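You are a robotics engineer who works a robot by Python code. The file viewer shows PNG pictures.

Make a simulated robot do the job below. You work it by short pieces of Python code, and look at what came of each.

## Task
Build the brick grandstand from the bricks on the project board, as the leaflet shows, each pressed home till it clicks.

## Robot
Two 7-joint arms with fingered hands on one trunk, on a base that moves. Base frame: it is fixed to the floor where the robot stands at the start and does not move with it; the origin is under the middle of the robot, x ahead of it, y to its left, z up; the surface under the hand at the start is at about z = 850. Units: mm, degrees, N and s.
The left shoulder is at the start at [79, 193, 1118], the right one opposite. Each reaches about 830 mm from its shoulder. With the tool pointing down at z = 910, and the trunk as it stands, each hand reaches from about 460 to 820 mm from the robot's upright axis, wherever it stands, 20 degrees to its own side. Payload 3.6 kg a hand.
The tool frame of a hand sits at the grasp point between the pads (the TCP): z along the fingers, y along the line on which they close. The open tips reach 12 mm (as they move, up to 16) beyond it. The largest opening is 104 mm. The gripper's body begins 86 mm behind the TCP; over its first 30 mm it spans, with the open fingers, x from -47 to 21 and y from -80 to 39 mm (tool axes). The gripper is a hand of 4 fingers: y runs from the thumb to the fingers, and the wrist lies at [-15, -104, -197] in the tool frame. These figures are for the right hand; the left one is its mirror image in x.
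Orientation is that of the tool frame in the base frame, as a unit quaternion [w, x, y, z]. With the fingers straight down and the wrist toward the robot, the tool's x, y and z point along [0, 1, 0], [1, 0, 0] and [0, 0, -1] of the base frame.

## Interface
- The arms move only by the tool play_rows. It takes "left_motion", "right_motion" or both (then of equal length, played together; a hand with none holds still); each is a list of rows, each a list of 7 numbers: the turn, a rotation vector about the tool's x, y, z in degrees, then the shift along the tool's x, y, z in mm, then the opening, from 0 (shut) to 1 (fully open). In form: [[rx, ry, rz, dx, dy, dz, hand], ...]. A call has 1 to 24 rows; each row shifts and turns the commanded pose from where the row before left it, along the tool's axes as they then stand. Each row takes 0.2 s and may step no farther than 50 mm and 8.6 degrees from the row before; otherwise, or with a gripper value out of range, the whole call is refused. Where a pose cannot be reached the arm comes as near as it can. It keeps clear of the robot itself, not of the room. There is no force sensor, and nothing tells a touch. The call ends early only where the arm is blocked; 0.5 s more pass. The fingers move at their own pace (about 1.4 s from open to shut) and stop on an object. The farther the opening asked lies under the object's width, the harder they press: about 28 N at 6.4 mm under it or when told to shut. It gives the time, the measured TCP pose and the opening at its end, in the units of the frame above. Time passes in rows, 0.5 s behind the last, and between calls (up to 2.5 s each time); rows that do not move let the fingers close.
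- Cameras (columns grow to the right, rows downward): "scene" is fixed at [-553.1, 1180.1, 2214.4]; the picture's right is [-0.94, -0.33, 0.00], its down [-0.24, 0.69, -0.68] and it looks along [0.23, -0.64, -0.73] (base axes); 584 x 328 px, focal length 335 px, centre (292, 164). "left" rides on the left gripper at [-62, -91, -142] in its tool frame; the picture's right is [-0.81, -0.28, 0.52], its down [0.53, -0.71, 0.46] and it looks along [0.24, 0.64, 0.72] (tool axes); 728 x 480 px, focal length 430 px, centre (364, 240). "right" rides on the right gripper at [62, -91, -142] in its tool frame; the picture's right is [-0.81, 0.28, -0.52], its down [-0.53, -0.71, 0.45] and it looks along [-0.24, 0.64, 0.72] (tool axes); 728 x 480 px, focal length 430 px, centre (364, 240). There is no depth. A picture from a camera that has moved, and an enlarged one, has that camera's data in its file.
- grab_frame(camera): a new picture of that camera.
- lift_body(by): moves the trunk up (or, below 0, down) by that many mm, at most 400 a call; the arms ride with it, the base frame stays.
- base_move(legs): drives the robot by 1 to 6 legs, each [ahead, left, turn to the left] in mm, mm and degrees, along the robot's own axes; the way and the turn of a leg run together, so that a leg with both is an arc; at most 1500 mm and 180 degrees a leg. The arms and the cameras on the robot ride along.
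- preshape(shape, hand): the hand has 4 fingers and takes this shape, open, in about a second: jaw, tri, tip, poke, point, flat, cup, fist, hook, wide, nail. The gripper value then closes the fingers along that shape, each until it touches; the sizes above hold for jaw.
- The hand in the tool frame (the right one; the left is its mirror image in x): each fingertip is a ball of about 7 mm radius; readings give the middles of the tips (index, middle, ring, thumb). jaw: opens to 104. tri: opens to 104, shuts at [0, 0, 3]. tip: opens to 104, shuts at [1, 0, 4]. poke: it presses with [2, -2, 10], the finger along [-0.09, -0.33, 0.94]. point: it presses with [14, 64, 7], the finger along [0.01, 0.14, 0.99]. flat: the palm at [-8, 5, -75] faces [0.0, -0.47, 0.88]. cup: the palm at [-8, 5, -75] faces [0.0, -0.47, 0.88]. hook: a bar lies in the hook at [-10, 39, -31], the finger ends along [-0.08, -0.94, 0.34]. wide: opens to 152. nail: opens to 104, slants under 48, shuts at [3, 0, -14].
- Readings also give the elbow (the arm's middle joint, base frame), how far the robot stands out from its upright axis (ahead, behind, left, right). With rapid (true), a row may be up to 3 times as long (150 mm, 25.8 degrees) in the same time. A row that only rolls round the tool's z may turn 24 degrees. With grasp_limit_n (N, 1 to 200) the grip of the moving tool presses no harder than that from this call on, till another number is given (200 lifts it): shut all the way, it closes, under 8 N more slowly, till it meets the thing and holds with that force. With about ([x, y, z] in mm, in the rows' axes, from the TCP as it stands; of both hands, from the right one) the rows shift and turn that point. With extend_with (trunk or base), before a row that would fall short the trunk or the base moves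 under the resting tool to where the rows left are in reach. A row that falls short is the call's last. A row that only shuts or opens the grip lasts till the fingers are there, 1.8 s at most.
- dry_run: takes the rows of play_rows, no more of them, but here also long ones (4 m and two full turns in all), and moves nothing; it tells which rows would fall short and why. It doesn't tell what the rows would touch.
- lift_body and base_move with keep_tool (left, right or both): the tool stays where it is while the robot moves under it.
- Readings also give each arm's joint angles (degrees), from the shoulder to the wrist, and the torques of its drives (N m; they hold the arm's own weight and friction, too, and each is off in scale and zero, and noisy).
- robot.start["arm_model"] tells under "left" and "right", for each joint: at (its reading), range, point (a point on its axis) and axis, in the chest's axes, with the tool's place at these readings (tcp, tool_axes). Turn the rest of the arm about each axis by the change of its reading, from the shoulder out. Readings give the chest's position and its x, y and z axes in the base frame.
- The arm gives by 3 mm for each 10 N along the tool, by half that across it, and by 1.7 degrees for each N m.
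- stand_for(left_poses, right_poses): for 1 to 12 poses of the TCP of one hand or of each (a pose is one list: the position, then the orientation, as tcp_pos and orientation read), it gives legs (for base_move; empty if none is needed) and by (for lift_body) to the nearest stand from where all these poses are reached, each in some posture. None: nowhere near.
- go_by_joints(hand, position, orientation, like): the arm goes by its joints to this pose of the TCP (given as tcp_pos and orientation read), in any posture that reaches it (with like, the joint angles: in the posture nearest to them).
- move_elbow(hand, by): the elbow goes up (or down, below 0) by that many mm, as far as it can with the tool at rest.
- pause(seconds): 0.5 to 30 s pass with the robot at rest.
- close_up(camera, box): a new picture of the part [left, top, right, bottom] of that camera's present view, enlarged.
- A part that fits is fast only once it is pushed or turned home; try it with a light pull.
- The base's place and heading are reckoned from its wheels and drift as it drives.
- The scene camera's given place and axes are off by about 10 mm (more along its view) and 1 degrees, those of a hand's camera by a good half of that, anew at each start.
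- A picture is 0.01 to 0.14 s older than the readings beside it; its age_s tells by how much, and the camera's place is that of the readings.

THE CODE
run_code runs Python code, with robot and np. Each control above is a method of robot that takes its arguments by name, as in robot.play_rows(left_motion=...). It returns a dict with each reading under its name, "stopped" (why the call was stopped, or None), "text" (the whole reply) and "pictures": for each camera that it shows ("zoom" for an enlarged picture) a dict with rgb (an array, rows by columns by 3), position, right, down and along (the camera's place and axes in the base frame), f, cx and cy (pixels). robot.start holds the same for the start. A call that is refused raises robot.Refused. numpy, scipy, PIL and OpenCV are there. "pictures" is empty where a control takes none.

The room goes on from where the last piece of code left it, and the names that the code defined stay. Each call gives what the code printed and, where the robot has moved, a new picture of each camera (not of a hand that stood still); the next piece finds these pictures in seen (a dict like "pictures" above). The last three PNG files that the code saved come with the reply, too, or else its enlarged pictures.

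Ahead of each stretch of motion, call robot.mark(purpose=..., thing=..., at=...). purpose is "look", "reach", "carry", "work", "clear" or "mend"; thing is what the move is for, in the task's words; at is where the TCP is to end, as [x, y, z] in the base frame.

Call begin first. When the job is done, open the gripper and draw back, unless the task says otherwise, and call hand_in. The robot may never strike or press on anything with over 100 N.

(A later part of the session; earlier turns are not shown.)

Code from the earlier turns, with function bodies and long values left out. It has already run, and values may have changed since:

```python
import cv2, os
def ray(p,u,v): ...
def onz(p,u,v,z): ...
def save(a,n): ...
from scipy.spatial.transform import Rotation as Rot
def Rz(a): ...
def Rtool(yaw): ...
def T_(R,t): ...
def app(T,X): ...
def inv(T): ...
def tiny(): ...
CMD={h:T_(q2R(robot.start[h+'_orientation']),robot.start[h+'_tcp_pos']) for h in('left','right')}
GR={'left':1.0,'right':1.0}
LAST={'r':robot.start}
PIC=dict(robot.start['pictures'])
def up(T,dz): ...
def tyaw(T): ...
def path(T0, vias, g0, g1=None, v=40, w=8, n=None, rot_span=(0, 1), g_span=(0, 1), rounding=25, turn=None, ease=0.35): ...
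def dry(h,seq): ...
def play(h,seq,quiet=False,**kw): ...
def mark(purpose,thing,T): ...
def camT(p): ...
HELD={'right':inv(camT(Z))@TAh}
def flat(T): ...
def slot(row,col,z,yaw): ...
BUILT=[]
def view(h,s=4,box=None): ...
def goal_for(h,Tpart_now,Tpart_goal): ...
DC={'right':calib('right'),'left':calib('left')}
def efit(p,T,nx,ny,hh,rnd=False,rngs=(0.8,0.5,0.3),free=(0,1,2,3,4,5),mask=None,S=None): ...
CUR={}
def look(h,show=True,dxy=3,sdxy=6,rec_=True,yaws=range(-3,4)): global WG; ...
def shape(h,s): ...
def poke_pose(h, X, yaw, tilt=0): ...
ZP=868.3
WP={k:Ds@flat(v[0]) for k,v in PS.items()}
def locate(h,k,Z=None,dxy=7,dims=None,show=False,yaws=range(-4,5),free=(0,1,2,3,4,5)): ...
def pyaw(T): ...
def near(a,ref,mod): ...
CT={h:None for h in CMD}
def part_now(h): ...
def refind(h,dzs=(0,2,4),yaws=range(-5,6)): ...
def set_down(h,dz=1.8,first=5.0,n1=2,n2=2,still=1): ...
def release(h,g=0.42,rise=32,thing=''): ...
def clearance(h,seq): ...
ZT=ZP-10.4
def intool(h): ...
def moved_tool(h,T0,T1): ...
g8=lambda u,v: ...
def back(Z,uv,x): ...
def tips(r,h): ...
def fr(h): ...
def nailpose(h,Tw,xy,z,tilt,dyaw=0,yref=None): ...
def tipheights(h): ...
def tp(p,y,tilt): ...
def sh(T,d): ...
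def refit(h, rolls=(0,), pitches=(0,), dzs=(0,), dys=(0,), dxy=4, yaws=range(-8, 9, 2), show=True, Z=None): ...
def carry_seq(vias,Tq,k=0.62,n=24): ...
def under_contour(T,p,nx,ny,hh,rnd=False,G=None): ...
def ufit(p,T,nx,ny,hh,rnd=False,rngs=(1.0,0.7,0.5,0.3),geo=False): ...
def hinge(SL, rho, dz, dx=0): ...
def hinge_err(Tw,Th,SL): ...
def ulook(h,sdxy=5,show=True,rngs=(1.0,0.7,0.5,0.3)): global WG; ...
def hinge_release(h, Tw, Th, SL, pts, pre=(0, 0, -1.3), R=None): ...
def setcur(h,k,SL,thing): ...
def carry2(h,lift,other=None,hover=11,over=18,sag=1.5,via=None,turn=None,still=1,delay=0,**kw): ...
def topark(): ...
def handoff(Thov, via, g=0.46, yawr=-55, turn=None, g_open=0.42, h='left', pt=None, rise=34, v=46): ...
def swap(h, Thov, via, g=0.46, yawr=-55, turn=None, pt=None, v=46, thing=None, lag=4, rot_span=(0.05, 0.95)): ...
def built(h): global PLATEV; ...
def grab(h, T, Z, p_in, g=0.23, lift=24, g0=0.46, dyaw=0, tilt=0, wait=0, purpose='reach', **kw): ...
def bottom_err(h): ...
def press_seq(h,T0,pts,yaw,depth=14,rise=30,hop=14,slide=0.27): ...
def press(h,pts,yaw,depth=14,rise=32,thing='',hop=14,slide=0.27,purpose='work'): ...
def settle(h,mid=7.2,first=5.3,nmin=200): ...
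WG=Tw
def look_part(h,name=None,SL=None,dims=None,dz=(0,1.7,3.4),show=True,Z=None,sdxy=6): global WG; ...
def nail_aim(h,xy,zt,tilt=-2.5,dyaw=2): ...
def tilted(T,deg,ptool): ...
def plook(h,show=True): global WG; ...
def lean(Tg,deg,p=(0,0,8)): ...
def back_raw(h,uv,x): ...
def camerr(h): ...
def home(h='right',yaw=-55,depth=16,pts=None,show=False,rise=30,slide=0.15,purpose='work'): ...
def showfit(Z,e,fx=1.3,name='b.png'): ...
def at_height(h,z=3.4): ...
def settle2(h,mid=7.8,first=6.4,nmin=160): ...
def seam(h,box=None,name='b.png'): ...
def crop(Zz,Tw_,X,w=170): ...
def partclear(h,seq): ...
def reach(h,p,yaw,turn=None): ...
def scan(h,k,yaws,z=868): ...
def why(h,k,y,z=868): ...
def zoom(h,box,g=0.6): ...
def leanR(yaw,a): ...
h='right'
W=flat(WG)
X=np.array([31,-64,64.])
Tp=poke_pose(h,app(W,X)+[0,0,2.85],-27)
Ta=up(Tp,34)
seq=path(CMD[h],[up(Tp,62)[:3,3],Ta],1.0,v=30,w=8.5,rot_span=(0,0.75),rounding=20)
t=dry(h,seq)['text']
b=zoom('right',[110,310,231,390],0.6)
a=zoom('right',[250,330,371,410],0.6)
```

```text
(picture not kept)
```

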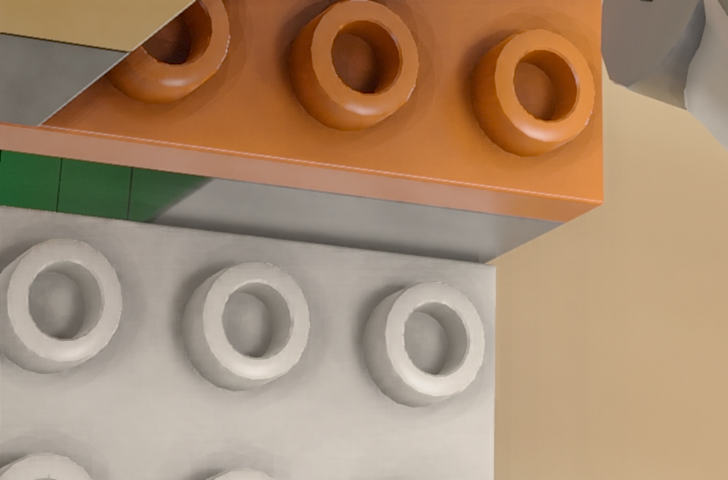

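```python
h='left'; setcur(h,'Rr',slot(1.5,4.5,44.8,0),'red round brick')
WP['Rr'][2,3]=881.1
T1_,e1,Z1=locate(h,'T1'); 
T,e,Z=locate(h,'Rr',show=True)
p=dict(PIC[h]); C_=camT(p)@DC[h]; p['position']=C_[:3,3]; p['right'],p['down'],p['along']=C_[:3,:3].T
print('red 2x4 corners',onz(p,415,435,877.1).round(1),onz(p,361,473,877.1).round(1),onz(p,436,476,877.1).round(1))
mark('reach','red round brick',up(CMD[h],-46)); shape(h,'tri')
```

```text
T1 pos [569.82 297.85 869.12] yaw -2.30 tilt(x,y) [0.11 0.14] studs 4 edges 265 moved [0.5 0.4 1.2]
Rr pos [639.58 276.51 881.8 ] yaw -13.79 tilt(x,y) [0.11 0.  ] studs 4 edges 250 moved [-0.6  3.5  0.7]
red 2x4 corners [665.3 302.9 877.1] [695.6 297.  877.1] [668.4 320.7 877.1]
tri 102.7 [[-8.7, 54.8, 4.0], [8.6, 58.5, 3.8], [25.6, -6.7, -53.1], [-0.2, -58.3, 2.8]] None
at 437 s; pictures: scene, left, b.png
```

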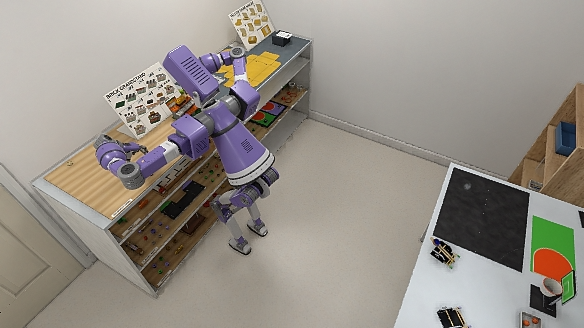

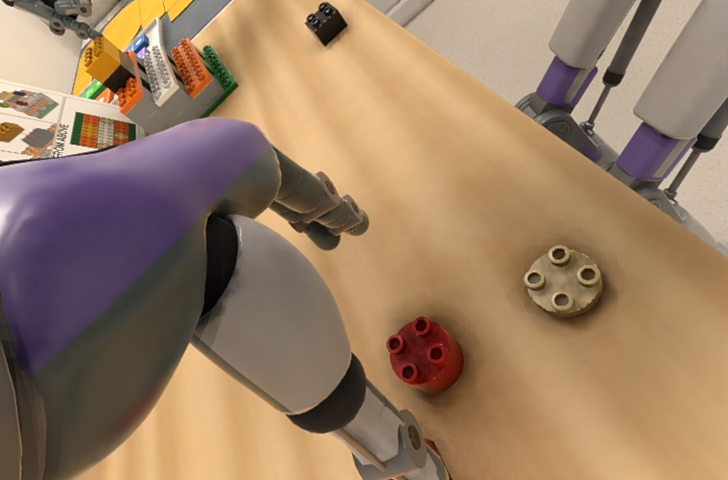

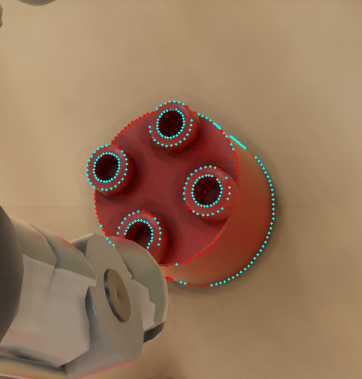

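```python
def grab2(h,T,Z,p_in,g=0.22,g0=0.42,dyaw=0,lean=0,wait=1,purpose='reach',lim=10):
    c=CUR[h]; Tl=flat(T); Tt=camT(Z)@inv(CT[h]@DC[h]); Tl=T_(Rz(near(pyaw(Tl),tyaw(Tt)-dyaw,90)),Tl[:3,3]); HELD[h]=inv(camT(Z))@Tl
    T0=CMD[h]; Tw=T0@intool(h); R0_=Rtool(pyaw(flat(Tw))+dyaw); R=R0_@Rot.from_euler('y',lean,degrees=True).as_matrix()
    Tg=T_(R,Tw[:3,3]-R0_@np.array(p_in,float)+R0_@np.array([0,0,3.5])-R@np.array([0,0,3.5]))
    seq=path(T0,[up(Tg,min(26,T0[2,3]-Tg[2,3]-3))[:3,3],Tg],GR[h],g0,n=7 if GR[h]>0.6 else 5,g_span=(0,0.3),rot_span=(0,0.5),rounding=8)
    seq+=[(Tg,g0),(Tg,g)]+[(Tg,g)]*(1+wait)
    t=dry(h,seq)['text']; print(clearance(h,seq),'yaw %.1f'%tyaw(Tg))
    if not t.startswith('every'): print(t); return None
    mark(purpose,c['thing'],Tg); r=play(h,seq,grasp_limit_n=lim); moved_tool(h,T0,Tg); print(r[h+'_fingertips'])
    refind(h,dzs=(1,3.5))
    return r
def lift2(h,H=26):
    T0=CMD[h]; mark('carry',CUR[h]['thing'],up(T0,H))
    r=play(h,[(up(T0,z),GR[h]) for z in (3,6,11,18,H)],quiet=True); print(tips(r,h),r[h+'_fingertips']); refind(h,dzs=(0,2,5)); showheld(h)
def showheld(h):
    c=CUR[h]; Z=view(h,5,[300,230,445,380] if h=='left' else [283,230,428,380]); T,e=efit(Z,camT(Z)@HELD[h],c['nx'],c['ny'],c['h'],c['rnd'],rngs=(0.45,0.3)); showfit(Z,e,1.0,'a.png')
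r=grab2(h,T,Z,[0,-0.8,-13.3],dyaw=-4)
if r is not None and 24<r['left_grip_width']<34: lift2(h)
```

```text
leaflet 195 wall 336 yaw -107.4
t 439.8 left tcp [636.  274.9 870.2] yaw -107.8 | meas-cmd [-2.7 -0.2  5.7] rot [-0.5  0.1 -0.4] | w 27.7 stopped None
[[-8.9, 21.1, 4.4], [8.9, 19.5, 3.4], [24.9, -5.9, -64.4], [-1.7, -19.5, 2.4]]
refind n 183 d [ 2.45 -0.2  -3.97] rot [-0.18  0.13  1.91] in tool [-0.   1.7 -9.3]
t 441.2 w 27.5 idx [-9.0, 20.2, 4.2] th [-1.7, -19.5, 2.4] ring z -66.3 [[-9.0, 20.2, 4.2], [8.9, 19.5, 3.4], [24.2, -4.6, -66.3], [-1.7, -19.5, 2.4]]
refind n 187 d [-0.6   0.11 -0.25] rot [-0.28  0.33  0.4 ] in tool [ 0.   1.  -9.1]
at 441 s; pictures: scene, left, a.png
```

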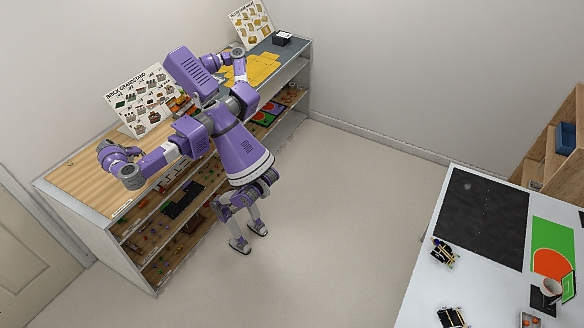

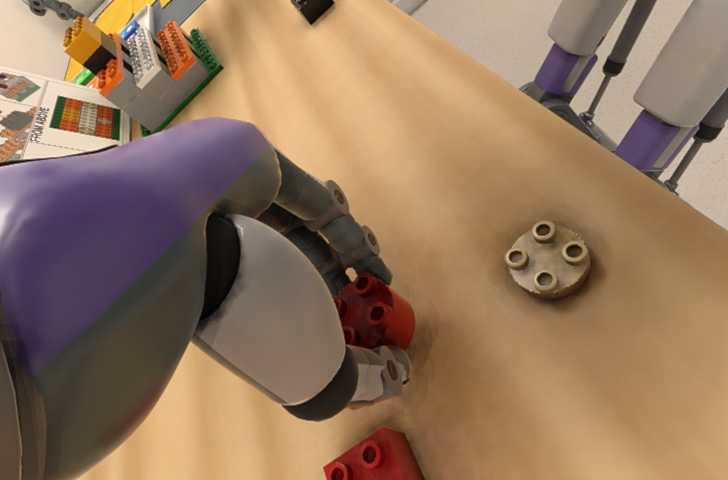

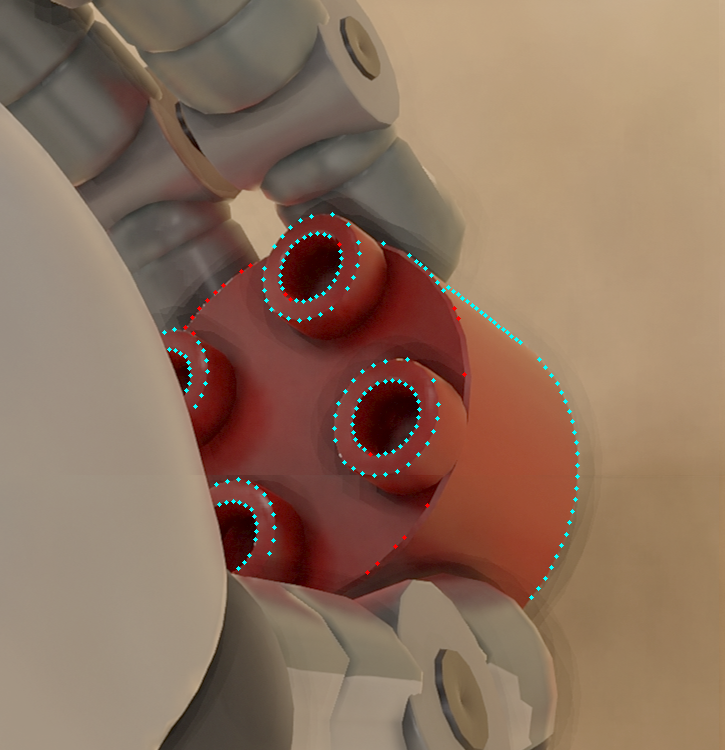

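```python
CUR['left']['SL']=slot(1.5,4.5,44.8,-90)
Rg=leanR(-36,15); ThG=T_(Rg,np.array([804,-409,920.]))
sr=path(CMD['right'],[[680,-385,972],[770,-430,950],ThG],1.0,v=32,rounding=50,rot_span=(0,0.6))
print(len(sr),[clearance('right',[s]) for s in sr]); print(dry('right',sr+[(up(ThG,-25),1.0),(up(ThG,-50),1.0)])['text'][:200]); tiny()
```

```text
9 ['leaflet 59 wall 229', 'leaflet 62 wall 220', 'leaflet 71 wall 207', 'leaflet 77 wall 186', 'leaflet 77 wall 160', 'leaflet 70 wall 132', 'leaflet 60 wall 104', 'leaflet 44 wall 90', 'leaflet 37 wall 83']
every row is in reach
right fingertips at the last pose, as now bent (base frame): [[806.0, -407.0, 868.0], [789.0, -424.0, 914.0], [777.0, -437.0, 917.0], [800.0, -412.0, 912.0]]
at 441 s; pictures: scene, _.png
```

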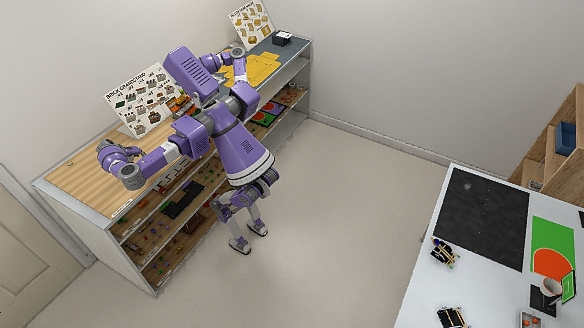

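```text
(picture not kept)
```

```python
Rg=leanR(-31,7); ThG=T_(Rg,np.array([804,-409,920.]))
sr=path(CMD['right'],[[680,-385,972],[770,-430,950],ThG],1.0,v=32,rounding=50,rot_span=(0,0.6)); print(clearance('right',sr))
r=carry2('left',40,other=sr,via=[[622,0]],w=8.4)
if r is not None:
    refind('left'); look('left',dxy=0); print(bottom_err('left').round(2),LAST['r']['left_fingertips'])
```

```text
leaflet 35 wall 78
16 rows, goal [ 617.4 -217.8  904. ] yaw -103.1 leaflet 101 wall 272
t 444.6 left tcp [ 614.  -217.2  918.1] yaw -103.6 | meas-cmd [-3.4  0.6  1.6] rot [-0.   0.1 -0.5] | w 27.5 stopped None
t 444.6 right tcp [ 806.7 -411.1  921. ] yaw -30.8 | meas-cmd [ 2.7 -2.1  1. ] rot [0.3 0.2 0.2] | w 0.0 stopped None
refind n 177 d [-0.21  0.2   0.25] rot [-0.37 -0.2  -0.04] in tool [ 0.2  0.8 -9.3]
plate pos [ 649.58 -225.24  867.91] yaw -6.75 tilt(x,y) [ 0.04 -0.04] 17 0.06 | held n 184 slip d [-0.01 -0.01  0.01] rot [ 0.01 -0.01  0.01]
   ERR d [-2.22  2.57 16.17] rot [-0.16  0.39 -0.5 ] | torq [15.49, 0.06, 6.94, -0.53, 0.12, 0.76, -0.04]
[-2.38  2.51 16.17] [[-9.0, 20.2, 4.2], [8.9, 19.5, 3.4], [24.2, -4.6, -66.3], [-1.7, -19.5, 2.4]]
at 445 s; pictures: scene, right, left, a.png
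```

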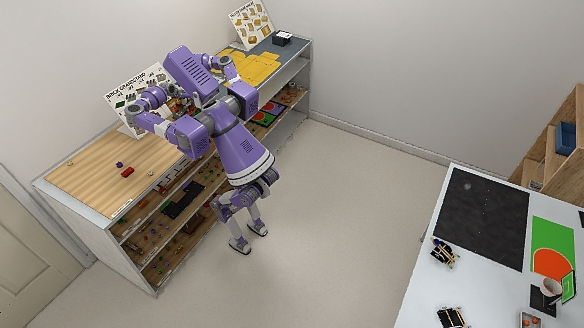

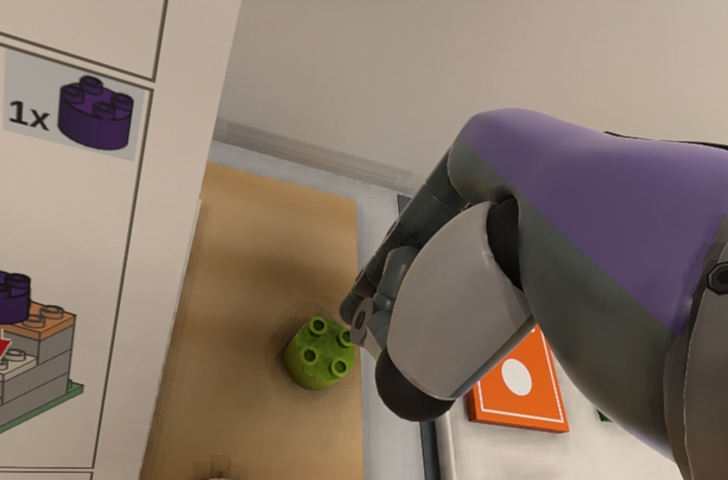

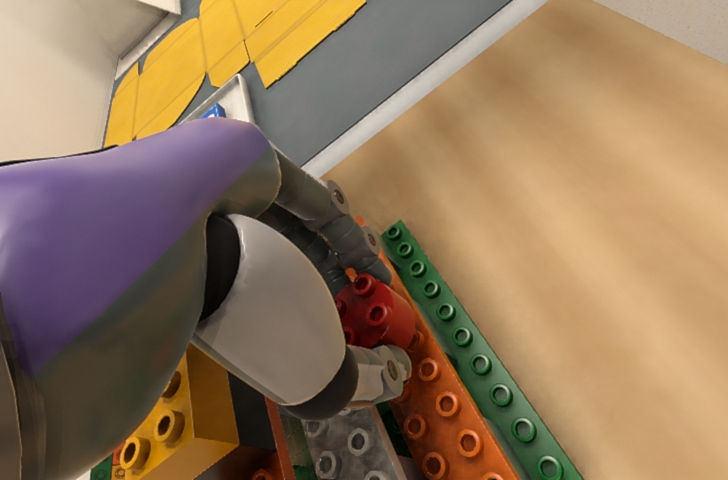

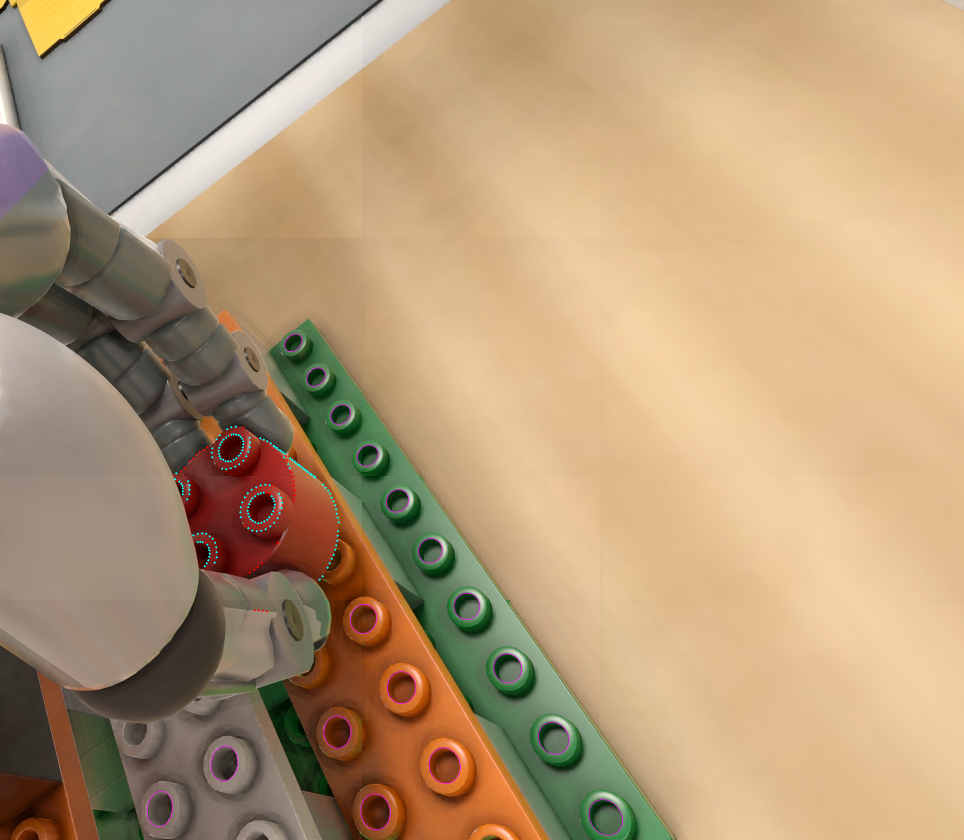

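```python
def settle3(h,mid=7.0,first=5.2,nmin=130,bias=(-0.5,0)):
    c=CUR[h]; Tp=goal_for(h,c['Th'],WG@sh(up(c['SL'],mid),np.array([bias[0],bias[1],0]))); play(h,path(CMD[h],[Tp],GR[h],n=3))
    look(h,dxy=0,show=False)
    if c['e']['n']<nmin: refind(h); look(h,dxy=0,show=False)
    b=bottom_err(h); print(b.round(2))
    if c['e']['n']<nmin or np.abs(b[:2]).max()>3: return False
    set_down(h,first=first); look(h,dxy=0,show=True); print(bottom_err(h).round(2)); b=at_height(h,3.4); at_height(h,4.0)
    return np.abs(b[:2]).max()<0.5
print(settle3('left'))
```

```text
t 445.7 left tcp [ 616.5 -218.9  909.6] yaw -103.0 | meas-cmd [-2.3  1.6  2.2] rot [ 0.2 -0.1 -0.4] | w 27.5 stopped None
plate pos [ 649.14 -226.11  868.35] yaw -6.79 tilt(x,y) [ 0.1  -0.07] 17 0.12 | held n 186 slip d [-0.05 -0.07  0.04] rot [-0.01  0.02  0.13]
   ERR d [-0.    1.69  7.  ] rot [ 0.07 -0.16  0.14] | torq [15.67, -0.53, 6.95, -0.86, 0.14, 0.73, -0.08]
[0.06 1.71 7.  ]
t 446.7 left tcp [ 615.1 -221.2  906.3] yaw -103.0 | meas-cmd [-3.5  1.   4.1] rot [ 0.1  0.4 -0.2] | w 27.5 stopped None
plate pos [ 649.18 -226.37  868.5 ] yaw -6.51 tilt(x,y) [ 0.02 -0.1 ] 16 0.14 | held n 187 slip d [ 0.05  0.08 -0.03] rot [ 0.14  0.05 -0.01]
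   ERR d [ 0.26 -0.3   3.39] rot [-0.15  0.18 -0.11] | torq [14.58, -0.81, 5.78, -0.8, 0.12, 0.41, -0.01]
[ 0.19 -0.36  3.39]
at 3.4 n 187 d [ 0.26 -0.29  3.4 ] rot [-0.14  0.18 -0.1 ] bottom [ 0.19 -0.35  3.4 ]
at 4.0 n 181 d [0.06 0.17 4.  ] rot [0.17 0.15 0.02] bottom [-0.    0.24  4.  ]
True
at 447 s; pictures: scene, left, _.png, a.png
```

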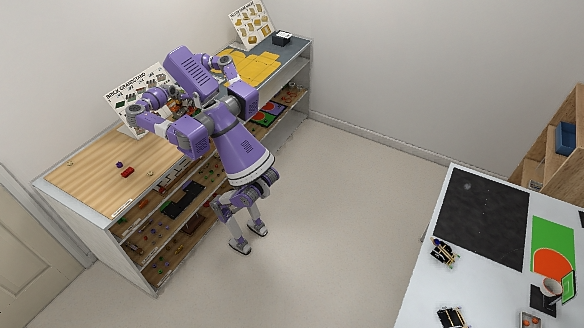

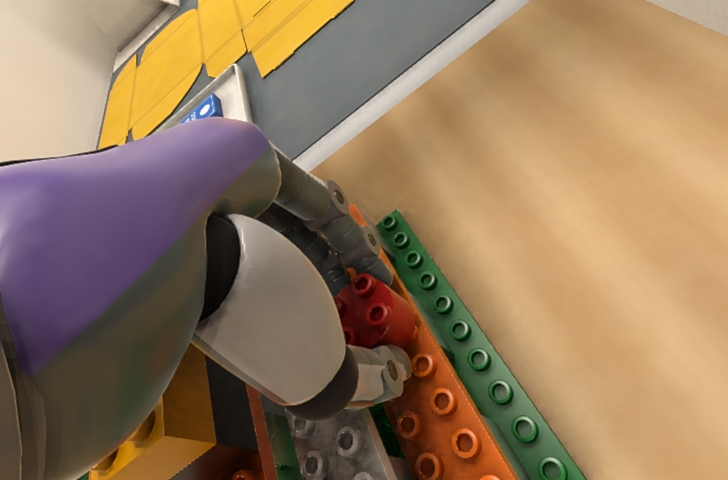

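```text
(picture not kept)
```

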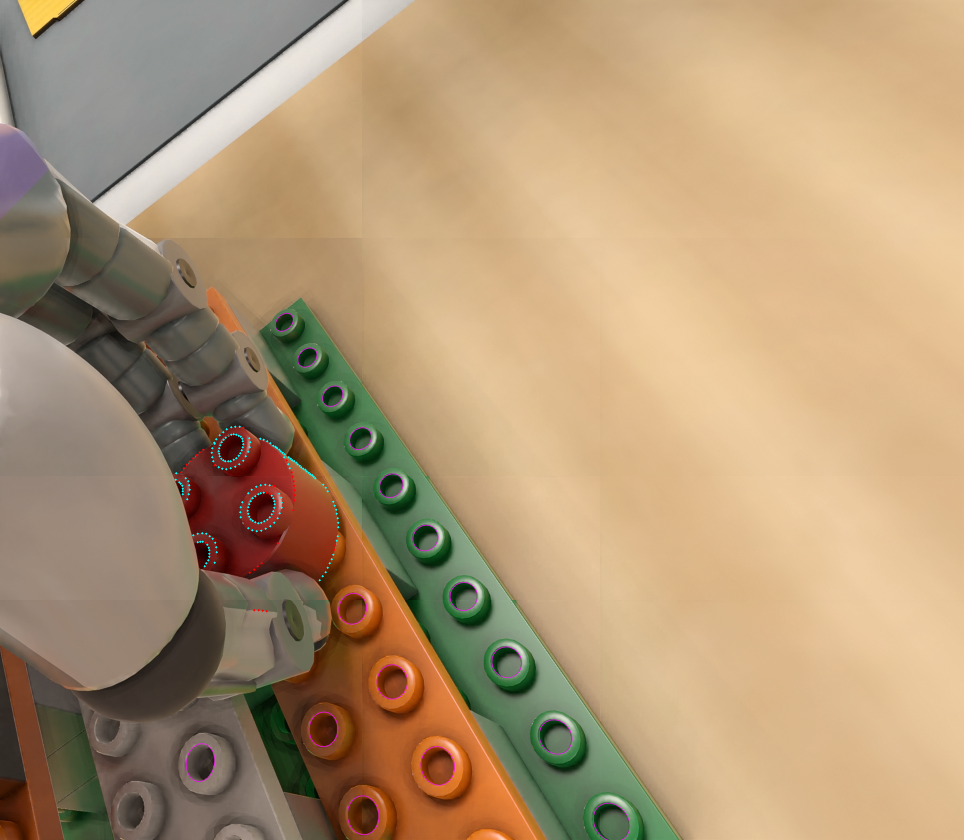

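```python
CURR=dict(CUR['left']); h='left'
release(h,g=0.38,thing='red round brick')
Thov=T_(leanR(-97,3),np.array([765,300,917.]))
seq=path(CMD[h],[[622,-60,948],[740,240,945],Thov],GR[h],0.42,v=46,rounding=60)
t=dry(h,seq)['text']; print(len(seq),clearance(h,seq),t[:30])
if t.startswith('every'): mark('reach','purple round brick',up(Thov,-46)); play(h,seq)
h='right'; setcur(h,'Gr',slot(3.5,0.5,64.0,-90),'green round brick'); WP['Gr'][2,3]=881.1
T,e,Z=locate(h,'Gr',show=True)
```

```text
15 leaflet 109 wall 248 every row is in reach
left fin
t 452.1 left tcp [764.2 300.9 920.2] yaw -97.3 | meas-cmd [-0.8  0.9  3.2] rot [-0.4  0.  -0.3] | w 43.9 stopped None
Gr pos [ 802.87 -407.8   881.46] yaw -25.85 tilt(x,y) [-0.06  0.12] studs 3 edges 252 moved [-1.   1.5  0.4]
at 452 s; pictures: scene, left, b.png
```

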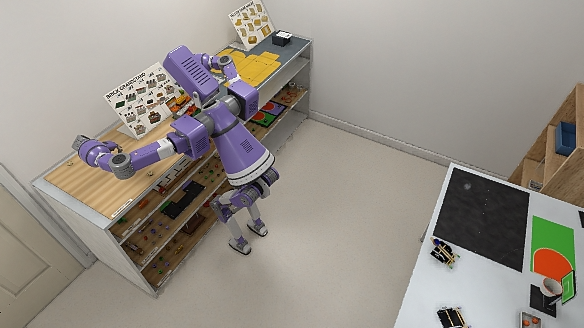

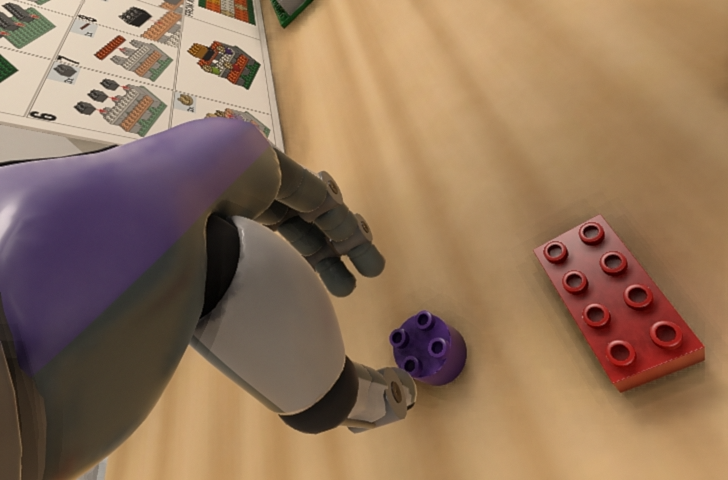

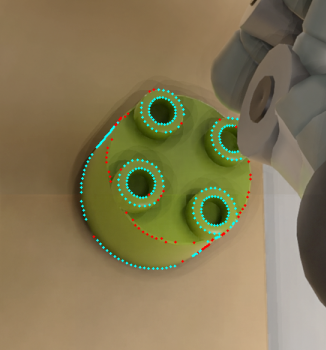

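```python
p=dict(PIC[h]); C_=camT(p)@DC[h]; p['position']=C_[:3,3]; p['right'],p['down'],p['along']=C_[:3,:3].T
for uv in [(356,200),(358,270),(363,440),(364,478)]: print(onz(p,uv[0],uv[1],ZT).round(1))
mark('reach','green round brick',up(CMD[h],-48)); shape(h,'tri')
```

```text
[ 911.6 -457.6  857.9]
[ 856.6 -446.4  857.9]
[ 760.8 -427.   857.9]
[ 744.4 -423.6  857.9]
tri 97.1 [[8.4, 53.6, 4.7], [-9.1, 56.3, 5.4], [-25.8, -7.4, -54.9], [-0.8, -56.7, 1.8]] None
at 453 s; pictures: scene, right
```

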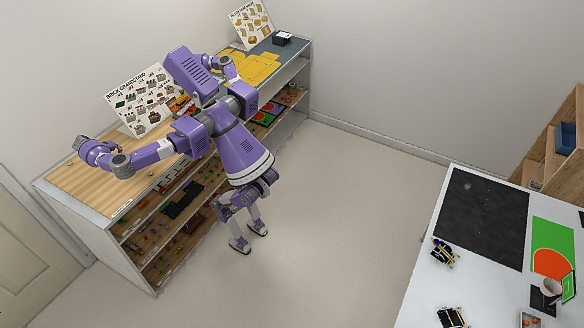

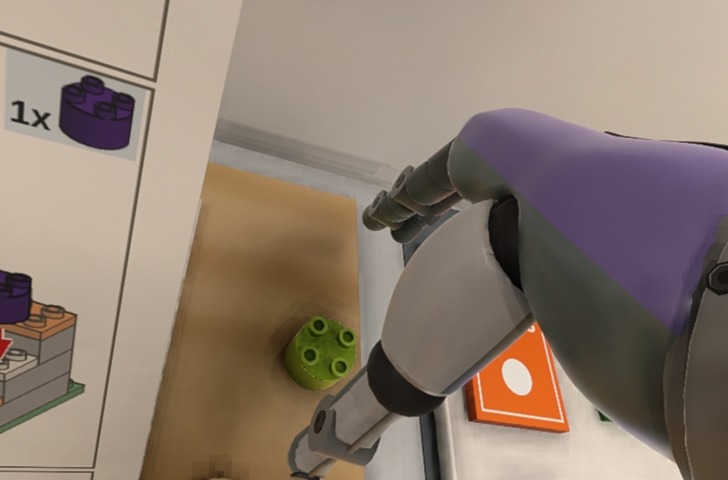

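```python
r=grab2(h,T,Z,[0,-0.8,-12.3],dyaw=-5,lean=7)
if r is not None and 24<r['right_grip_width']<34: lift2(h)
```

```text
leaflet 17 wall 78 yaw -30.9
t 458.6 right tcp [ 805.8 -407.7  872.5] yaw -30.9 | meas-cmd [ 2.3 -0.6  3.8] rot [ 0.1 -0.  -0. ] | w 25.4 stopped None
[[7.6, 17.0, 2.6], [-7.8, 22.3, 4.9], [-24.7, -7.0, -61.8], [1.7, -19.2, 3.1]]
refind n 150 d [ 2.87 -2.07 -3.21] rot [ 1.31  0.69 -0.75] in tool [-0.3  2.3 -9.2]
t 460.0 w 25.1 idx [7.6, 17.0, 2.6] th [1.7, -19.2, 3.1] ring z -64.9 [[7.6, 17.0, 2.6], [-7.8, 22.3, 4.9], [-24.8, -4.0, -64.9], [1.7, -19.2, 3.1]]
refind n 142 d [ 0.17 -0.43 -0.53] rot [1.65 0.1  0.04] in tool [-0.7  2.5 -8.7]
at 460 s; pictures: scene, right, a.png
```

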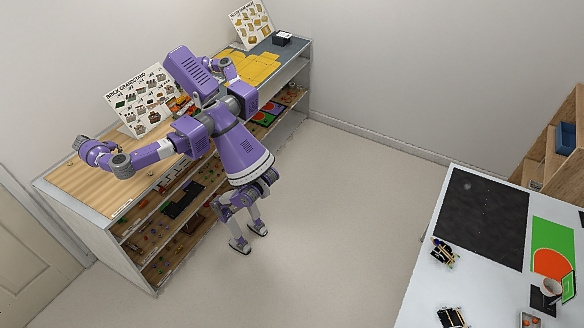

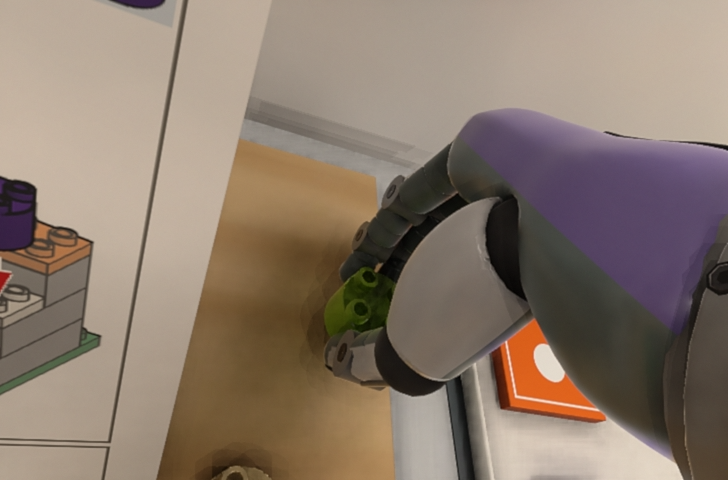

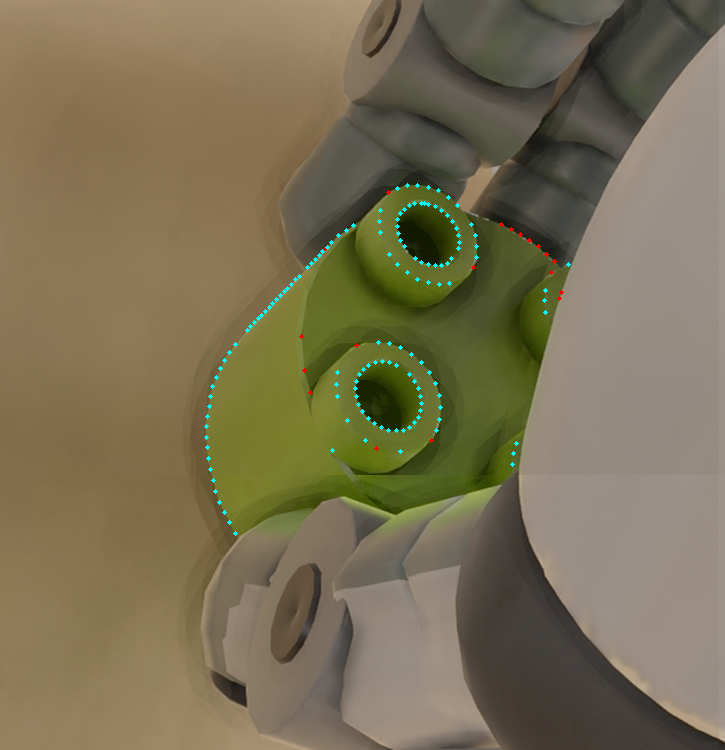

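```python
def caps(chain,n=5):
    out=[]
    for a,b in zip(chain[:-1],chain[1:]):
        for s in np.linspace(0,1,n): out.append((1-s)*np.array(a,float)+s*np.array(b,float))
    return out
def handpts(h,kind,w=27):
    d=(w-27)/2
    if kind=='tri':
        P=caps([(8.5,20+d,3.5,7),(9,33+d*.8,-12,10),(11,47+d*.5,-36,11),(13,35,-80,12)])+caps([(-8.5,20+d,3.5,7),(-8,34+d*.8,-12,10),(-8,48+d*.5,-37,11),(-8,35,-84,12)])+caps([(-26,-5,-58,7),(-26,0,-35,10),(-27,27,-38,10),(-28,30,-80,12)])+caps([(0,-20-d,3,7),(1,-35-d*.8,-15,11),(3,-50-d*.4,-42,14),(5,-50,-80,19)])
    elif kind=='poke':
        P=caps([(2,1,3.5,7),(4,8,-16,9.5),(7,17,-40,10.5),(11,30,-80,12)])+caps([(-9,-4,-47,7),(-9,3,-27,10),(-9,30,-36,10.5),(-9,32,-84,12)])+caps([(-25,-7,-55,7),(-26,0,-33,10),(-27,27,-38,10),(-28,30,-80,12)])+caps([(6,-3,-41,7),(8,-22,-33,11),(6,-42,-45,14),(5,-42,-80,19)])
    else:
        P=caps([(2,20+d,-14,7.5),(3,40+d*.8,-22,10),(7,53+d*.5,-48,11),(13,35,-80,12)])+caps([(-9,-3,-59,7),(-9,3,-38,10),(-9,30,-38,10.5),(-9,32,-84,12)])+caps([(-26,-4,-66,7),(-26,0,-42,10),(-27,27,-40,10),(-28,30,-80,12)])+caps([(1,-21-d,-15,7.5),(1,-44-d*.8,-20,11),(3,-56-d*.4,-48,14),(5,-50,-80,19)])
    P=np.array(P)
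    if h=='left': P[:,0]*=-1
    return P
def sclear(h,seq,kind,w=27,extra=(),skip=()):
    P=handpts(h,kind,w); W=flat(WG); W[2,3]=ZP; out=[]
    parts=[b for b in list(BUILT)+list(extra) if b[0] not in skip]
    for T_t,_ in seq:
        best=(1e9,'')
        for name,SL,nx,ny,hh in parts:
            X=app(inv(W@SL)@T_t,P[:,:3])
            for hx,hy,z0,z1 in ((nx*8,ny*8,-hh-4,-4),(nx*8-3.3,ny*8-3.3,-4,0)):
                D=np.maximum(np.c_[np.abs(X[:,0])-hx,np.abs(X[:,1])-hy,np.maximum(z0-X[:,2],X[:,2]-z1)],0); d=(np.linalg.norm(D,axis=1)-P[:,3]).min()
                if d<best[0]: best=(d,name)
        out.append('%s %.0f'%(best[1],best[0]))
    return out
h='right'; c=CUR[h]; W=flat(WG); W[2,3]=ZP; Tn=part_now(h)
Tp=goal_for(h,Tn,W@c['SL']); Tv=goal_for(h,Tn,W@sh(up(c['SL'],20),np.array([-5,0,0.]))); print(Tp[:3,3].round(1),tyaw(Tp))
vias=[[790,-420,925],[690,-410,950],[605,-320,958],[612,-190,958],up(Tv,10)[:3,3],Tv]
seq=path(CMD[h],vias,GR[h],v=40,w=8.4,rounding=45,rot_span=(0.25,0.8)); seq+=[seq[-1]]
RrL=('Rr',up(CURR['SL'],3.4),2,2,19.2)
print(len(seq),clearance(h,seq),sclear(h,seq+[(up(Tp,3.4),0)],'tri',extra=[RrL])); print(dry(h,seq+[(up(Tp,2),GR[h])])['text'][:300]); tiny()
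```

```text
[ 658.2 -160.7  923.6] -100.77714998973767
17 leaflet 40 wall 84 ['O2 90', 'O2 89', 'O2 83', 'O2 78', 'O2 70', 'O2 56', 'O2 43', 'W 39', 'O2 37', 'W 36', 'Rr 31', 'Rr 30', 'Rr 30', 'Y 19', 'Y 7', 'Y 4', 'Y 4', 'Y -1']
every row is in reach
right fingertips at the last pose, as now bent (base frame): [[664.0, -179.0, 925.0], [648.0, -181.0, 923.0], [632.0, -151.0, 990.0], [664.0, -142.0, 924.0]]
at 460 s; pictures: scene, _.png
```

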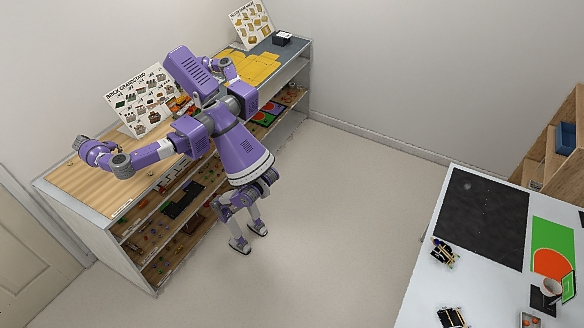

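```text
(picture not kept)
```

```python
mark('carry','green round brick',Tp); r=play(h,seq); refind(h); look(h,dxy=0); print(bottom_err(h).round(2),LAST['r']['right_fingertips'])
```

```text
t 463.6 right tcp [ 655.1 -160.8  944. ] yaw -100.7 | meas-cmd [ 1.9 -0.6  0.4] rot [-0.1  0.2  0.1] | w 25.2 stopped None
refind n 135 d [-0.52  0.1   0.37] rot [-0.8   0.15 -1.12] in tool [-0.6  1.9 -9.1]
plate pos [ 646.22 -223.71  867.65] yaw -6.55 tilt(x,y) [-0.02 -0.03] 26 0.16 | held n 138 slip d [ 0.04 -0.04 -0.08] rot [0.05 0.04 0.  ]
   ERR d [-2.19 -0.36 20.62] rot [ 0.1   0.92 -0.98] | torq [15.06, 1.02, 3.97, -3.27, -0.62, 0.54, -0.17]
[-2.56 -0.31 20.62] [[8.4, 17.3, 3.8], [-8.8, 21.2, 4.2], [-24.8, -4.0, -64.9], [1.7, -19.2, 3.1]]
at 464 s; pictures: scene, right, a.png
```

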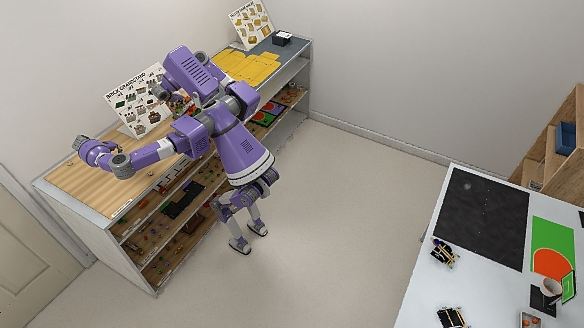

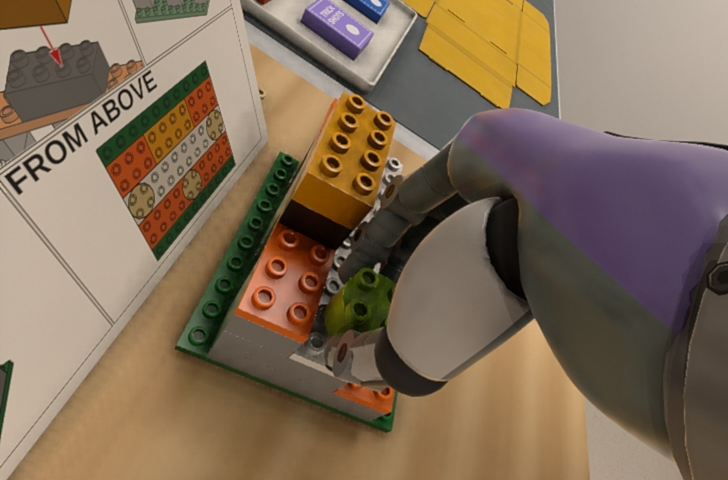

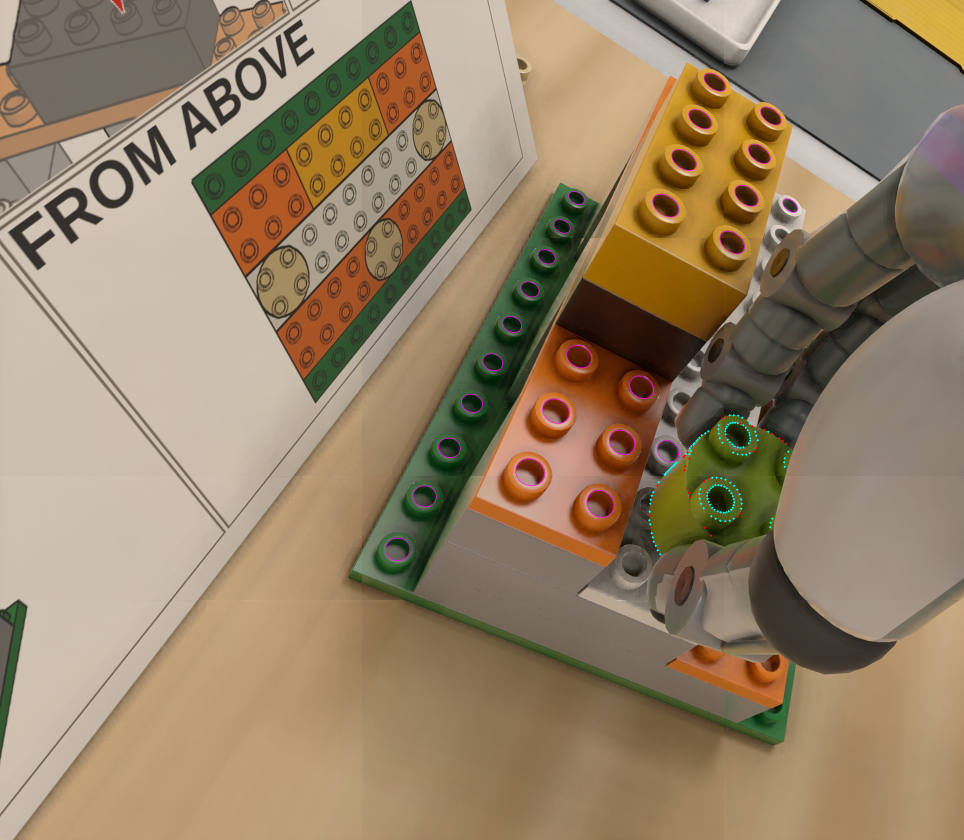

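```python
r=robot.close_up(camera='right',box=[320,160,440,300]); z=dict(r['pictures']['zoom']); print(z['rgb'].shape)
C_=camT(z)@DC['right']; z['position']=C_[:3,3]; z['right'],z['down'],z['along']=C_[:3,:3].T
save(cv2.resize(np.clip(255*(z['rgb']/255.)**0.55,0,255).astype(np.uint8),None,fx=1.6,fy=1.6,interpolation=cv2.INTER_CUBIC),'b.png')
p=dict(PIC['right']); C_=camT(p)@DC['right']; p['position']=C_[:3,3]; p['right'],p['down'],p['along']=C_[:3,:3].T
Tt=C_@inv(CT['right']@DC['right'])
for name,uv in (('DIP',(358,235.5)),('PIP',(390.5,191))):
    d=ray(p,*uv); o=app(inv(Tt),p['position']); dd=Tt[:3,:3].T@d
    for x in (15,17,19,21,23):
        P=o+dd*(x-o[0])/dd[0]; print(name,P.round(1),'structure',app(inv(WG)@Tt,P).round(1))
```

```text
(480, 728, 3)
DIP [15.  36.9  4.2] structure [11.8 27.4 73. ]
DIP [17.  31.2 -2.2] structure [13.8 33.1 79.4]
DIP [19.  25.5 -8.5] structure [15.7 38.7 85.8]
DIP [ 21.   19.8 -14.9] structure [17.7 44.4 92.2]
DIP [ 23.   14.1 -21.3] structure [19.7 50.1 98.6]
PIP [ 15.   52.  -17.2] structure [ 9.3 12.9 94.5]
PIP [ 17.   45.6 -22.6] structure [ 11.3  19.1 100. ]
PIP [ 19.   39.3 -28. ] structure [ 13.4  25.4 105.5]
PIP [ 21.   32.9 -33.5] structure [ 15.5  31.7 111. ]
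PIP [ 23.   26.6 -38.9] structure [ 17.6  38.  116.4]
at 464 s; pictures: b.png
```

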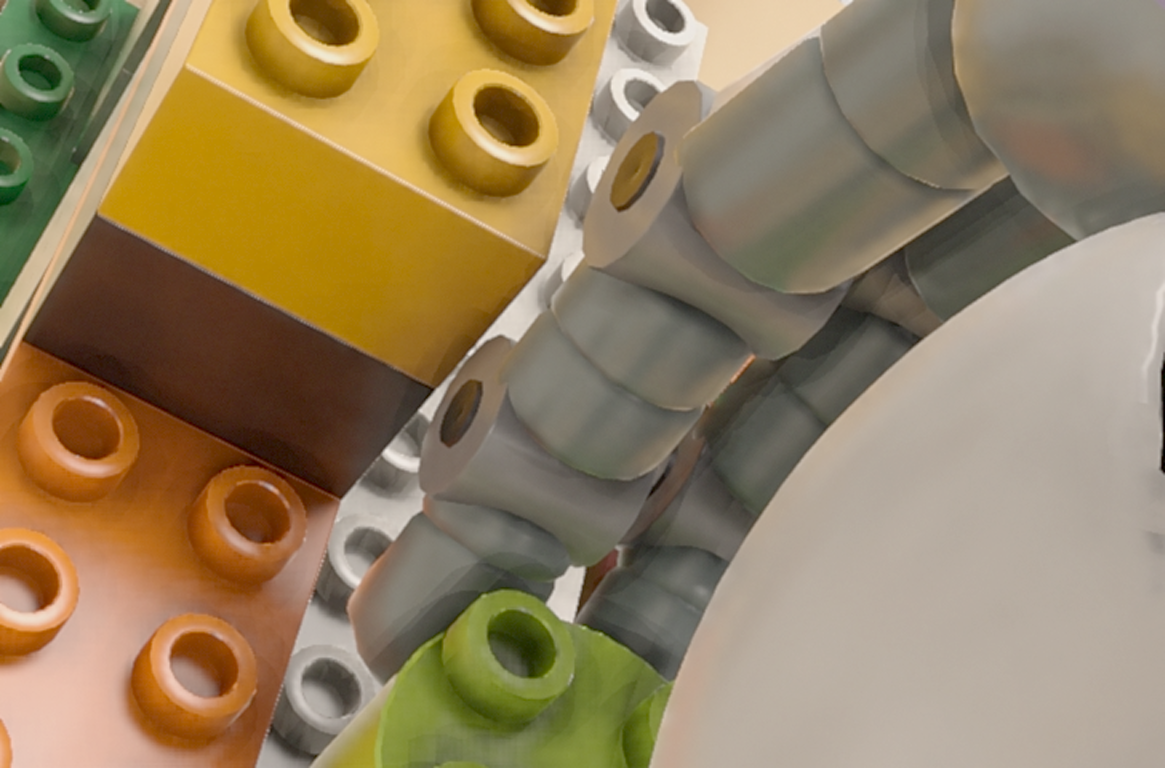

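```python
c=CUR[h]; SL0=c['SL'].copy(); b0=SL0[:3,3]+[0,0,-23.2]
A=T_(np.eye(3),b0); SLt=A@T_(Rot.from_euler('zy',[-2,-2],degrees=True).as_matrix(),[0,0,0])@inv(A)@SL0
Tp=goal_for(h,c['Th'],WG@sh(up(SLt,7.5),np.array([-0.7,0,0]))); mark('carry','green round brick',Tp)
T1=goal_for(h,c['Th'],WG@sh(up(SLt,17),np.array([-1.8,0,0])))
play(h,[(T1,GR[h])]+path(T1,[Tp],GR[h],n=3)); look(h,dxy=0); print(bottom_err(h).round(2),LAST['r']['right_fingertips'])
save(cv2.resize(zoom(h,[320,160,440,300],0.55),None,fx=1.3,fy=1.3,interpolation=cv2.INTER_CUBIC),'b.png')
```

```text
t 464.8 right tcp [ 655.4 -160.7  931.9] yaw -101.9 | meas-cmd [ 1.  -0.7  1.3] rot [ 0.2  0.3 -0. ] | w 25.0 stopped None
plate pos [ 647.7  -224.95  867.89] yaw -6.55 tilt(x,y) [-0.03  0.06] 26 0.16 | held n 140 slip d [-0.23 -0.16  0.24] rot [ 0.19 -0.04  0.81]
   ERR d [-2.41  0.15  7.84] rot [ 0.3  -1.95 -1.14] | torq [15.08, 0.12, 3.84, -3.33, -0.6, 0.6, -0.12]
[-1.62  0.26  7.85] [[8.4, 17.3, 3.8], [-8.8, 21.2, 4.2], [-24.8, -4.0, -64.9], [-0.1, -19.1, 2.4]]
at 465 s; pictures: scene, right, a.png, b.png
```

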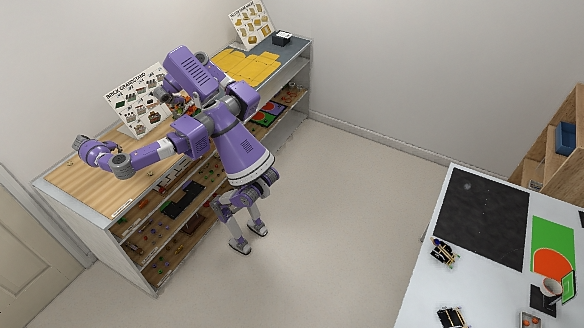

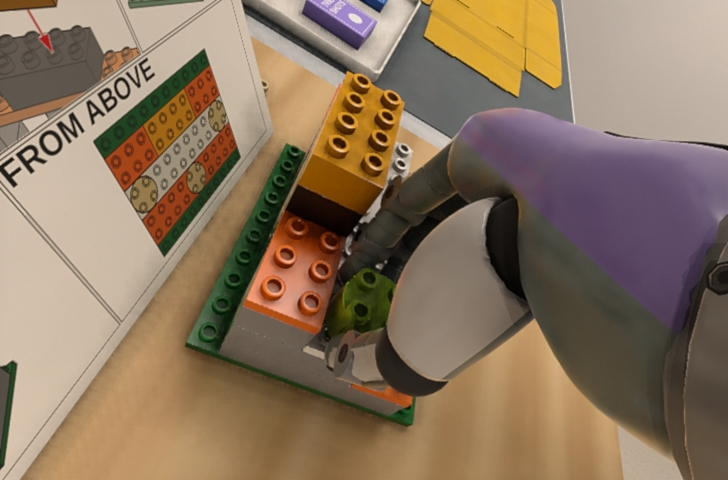

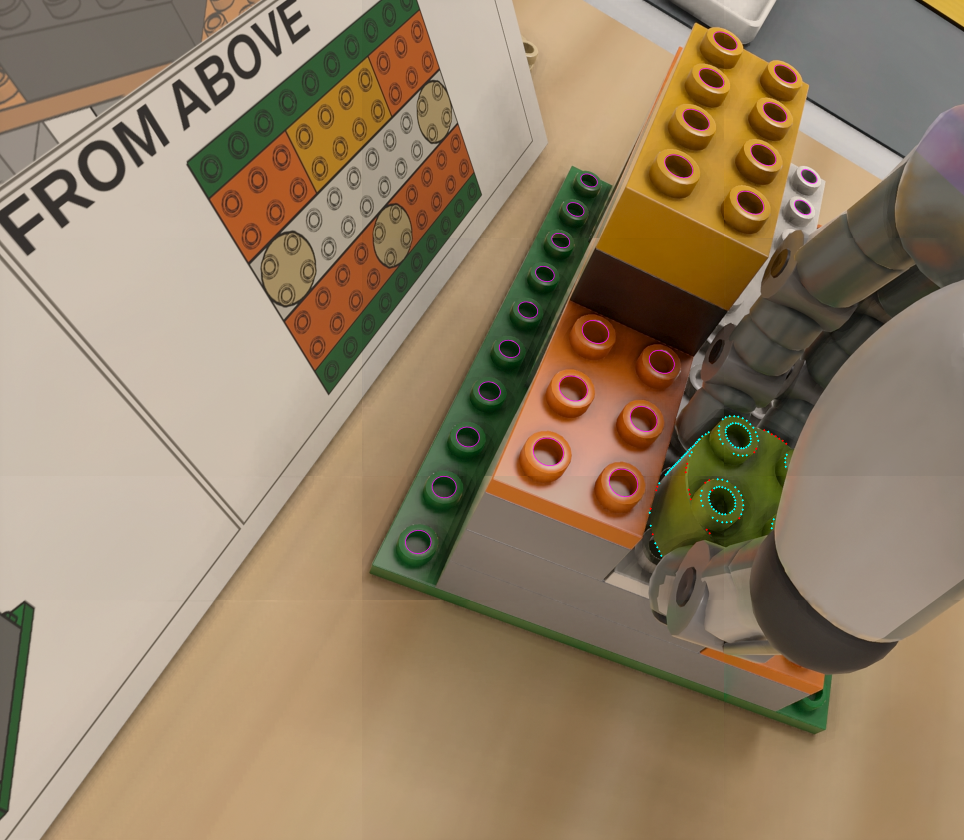

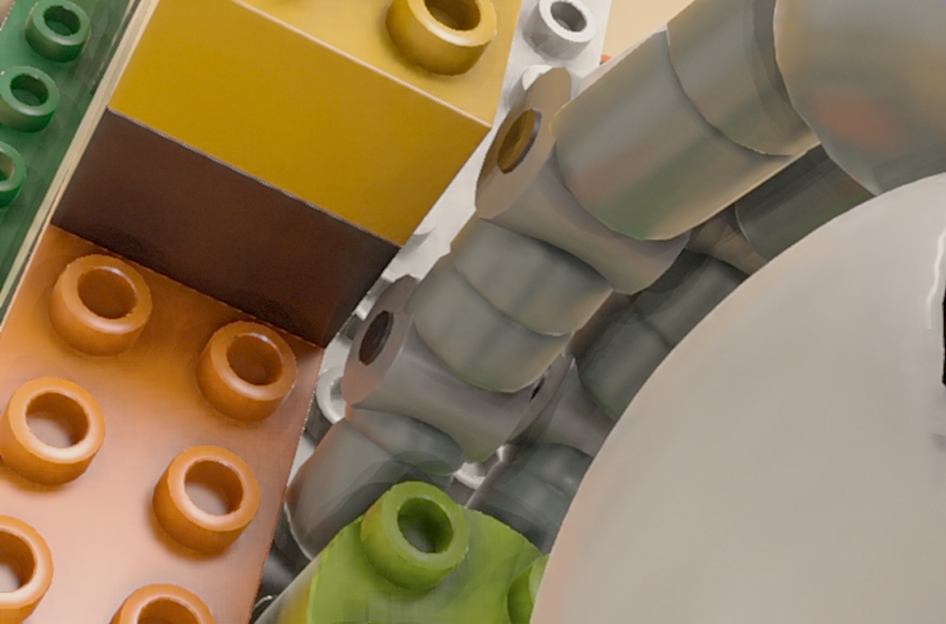

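```python
SLt=A@T_(Rot.from_euler('zy',[-0.8,-1.2],degrees=True).as_matrix(),[0,0,0])@inv(A)@SL0
Tp=goal_for(h,c['Th'],WG@sh(up(SLt,2.6),np.array([-1.2,0,0]))); mark('carry','green round brick',Tp)
play(h,path(CMD[h],[Tp],GR[h],n=3)+[(Tp,GR[h])]); look(h,dxy=0); print(bottom_err(h).round(2),LAST['r']['right_fingertips']); at_height(h,4.0)
```

```text
t 466.1 right tcp [ 657.  -160.   926.5] yaw -101.8 | meas-cmd [2.  0.2 1.2] rot [ 0.2 -0.  -0.3] | w 25.0 stopped None
plate pos [ 648.28 -223.52  869.29] yaw -6.68 tilt(x,y) [0.09 0.05] 26 0.18 | held n 137 slip d [-1.63  0.63  2.02] rot [0.79 0.46 0.79]
   ERR d [-0.14  1.44  5.17] rot [ 0.49 -2.38 -0.17] | torq [14.91, 0.4, 3.92, -3.33, -0.49, 0.43, -0.17]
[0.82 1.63 5.19] [[8.8, 17.5, 4.2], [-8.8, 21.2, 4.2], [-24.8, -4.0, -64.9], [0.2, -20.5, 3.1]]
at 4.0 n 130 d [-0.54  0.63  4.  ] rot [-0.11 -2.42 -0.02] bottom [0.44 0.58 4.02]
at 466 s; pictures: scene, right, a.png
```

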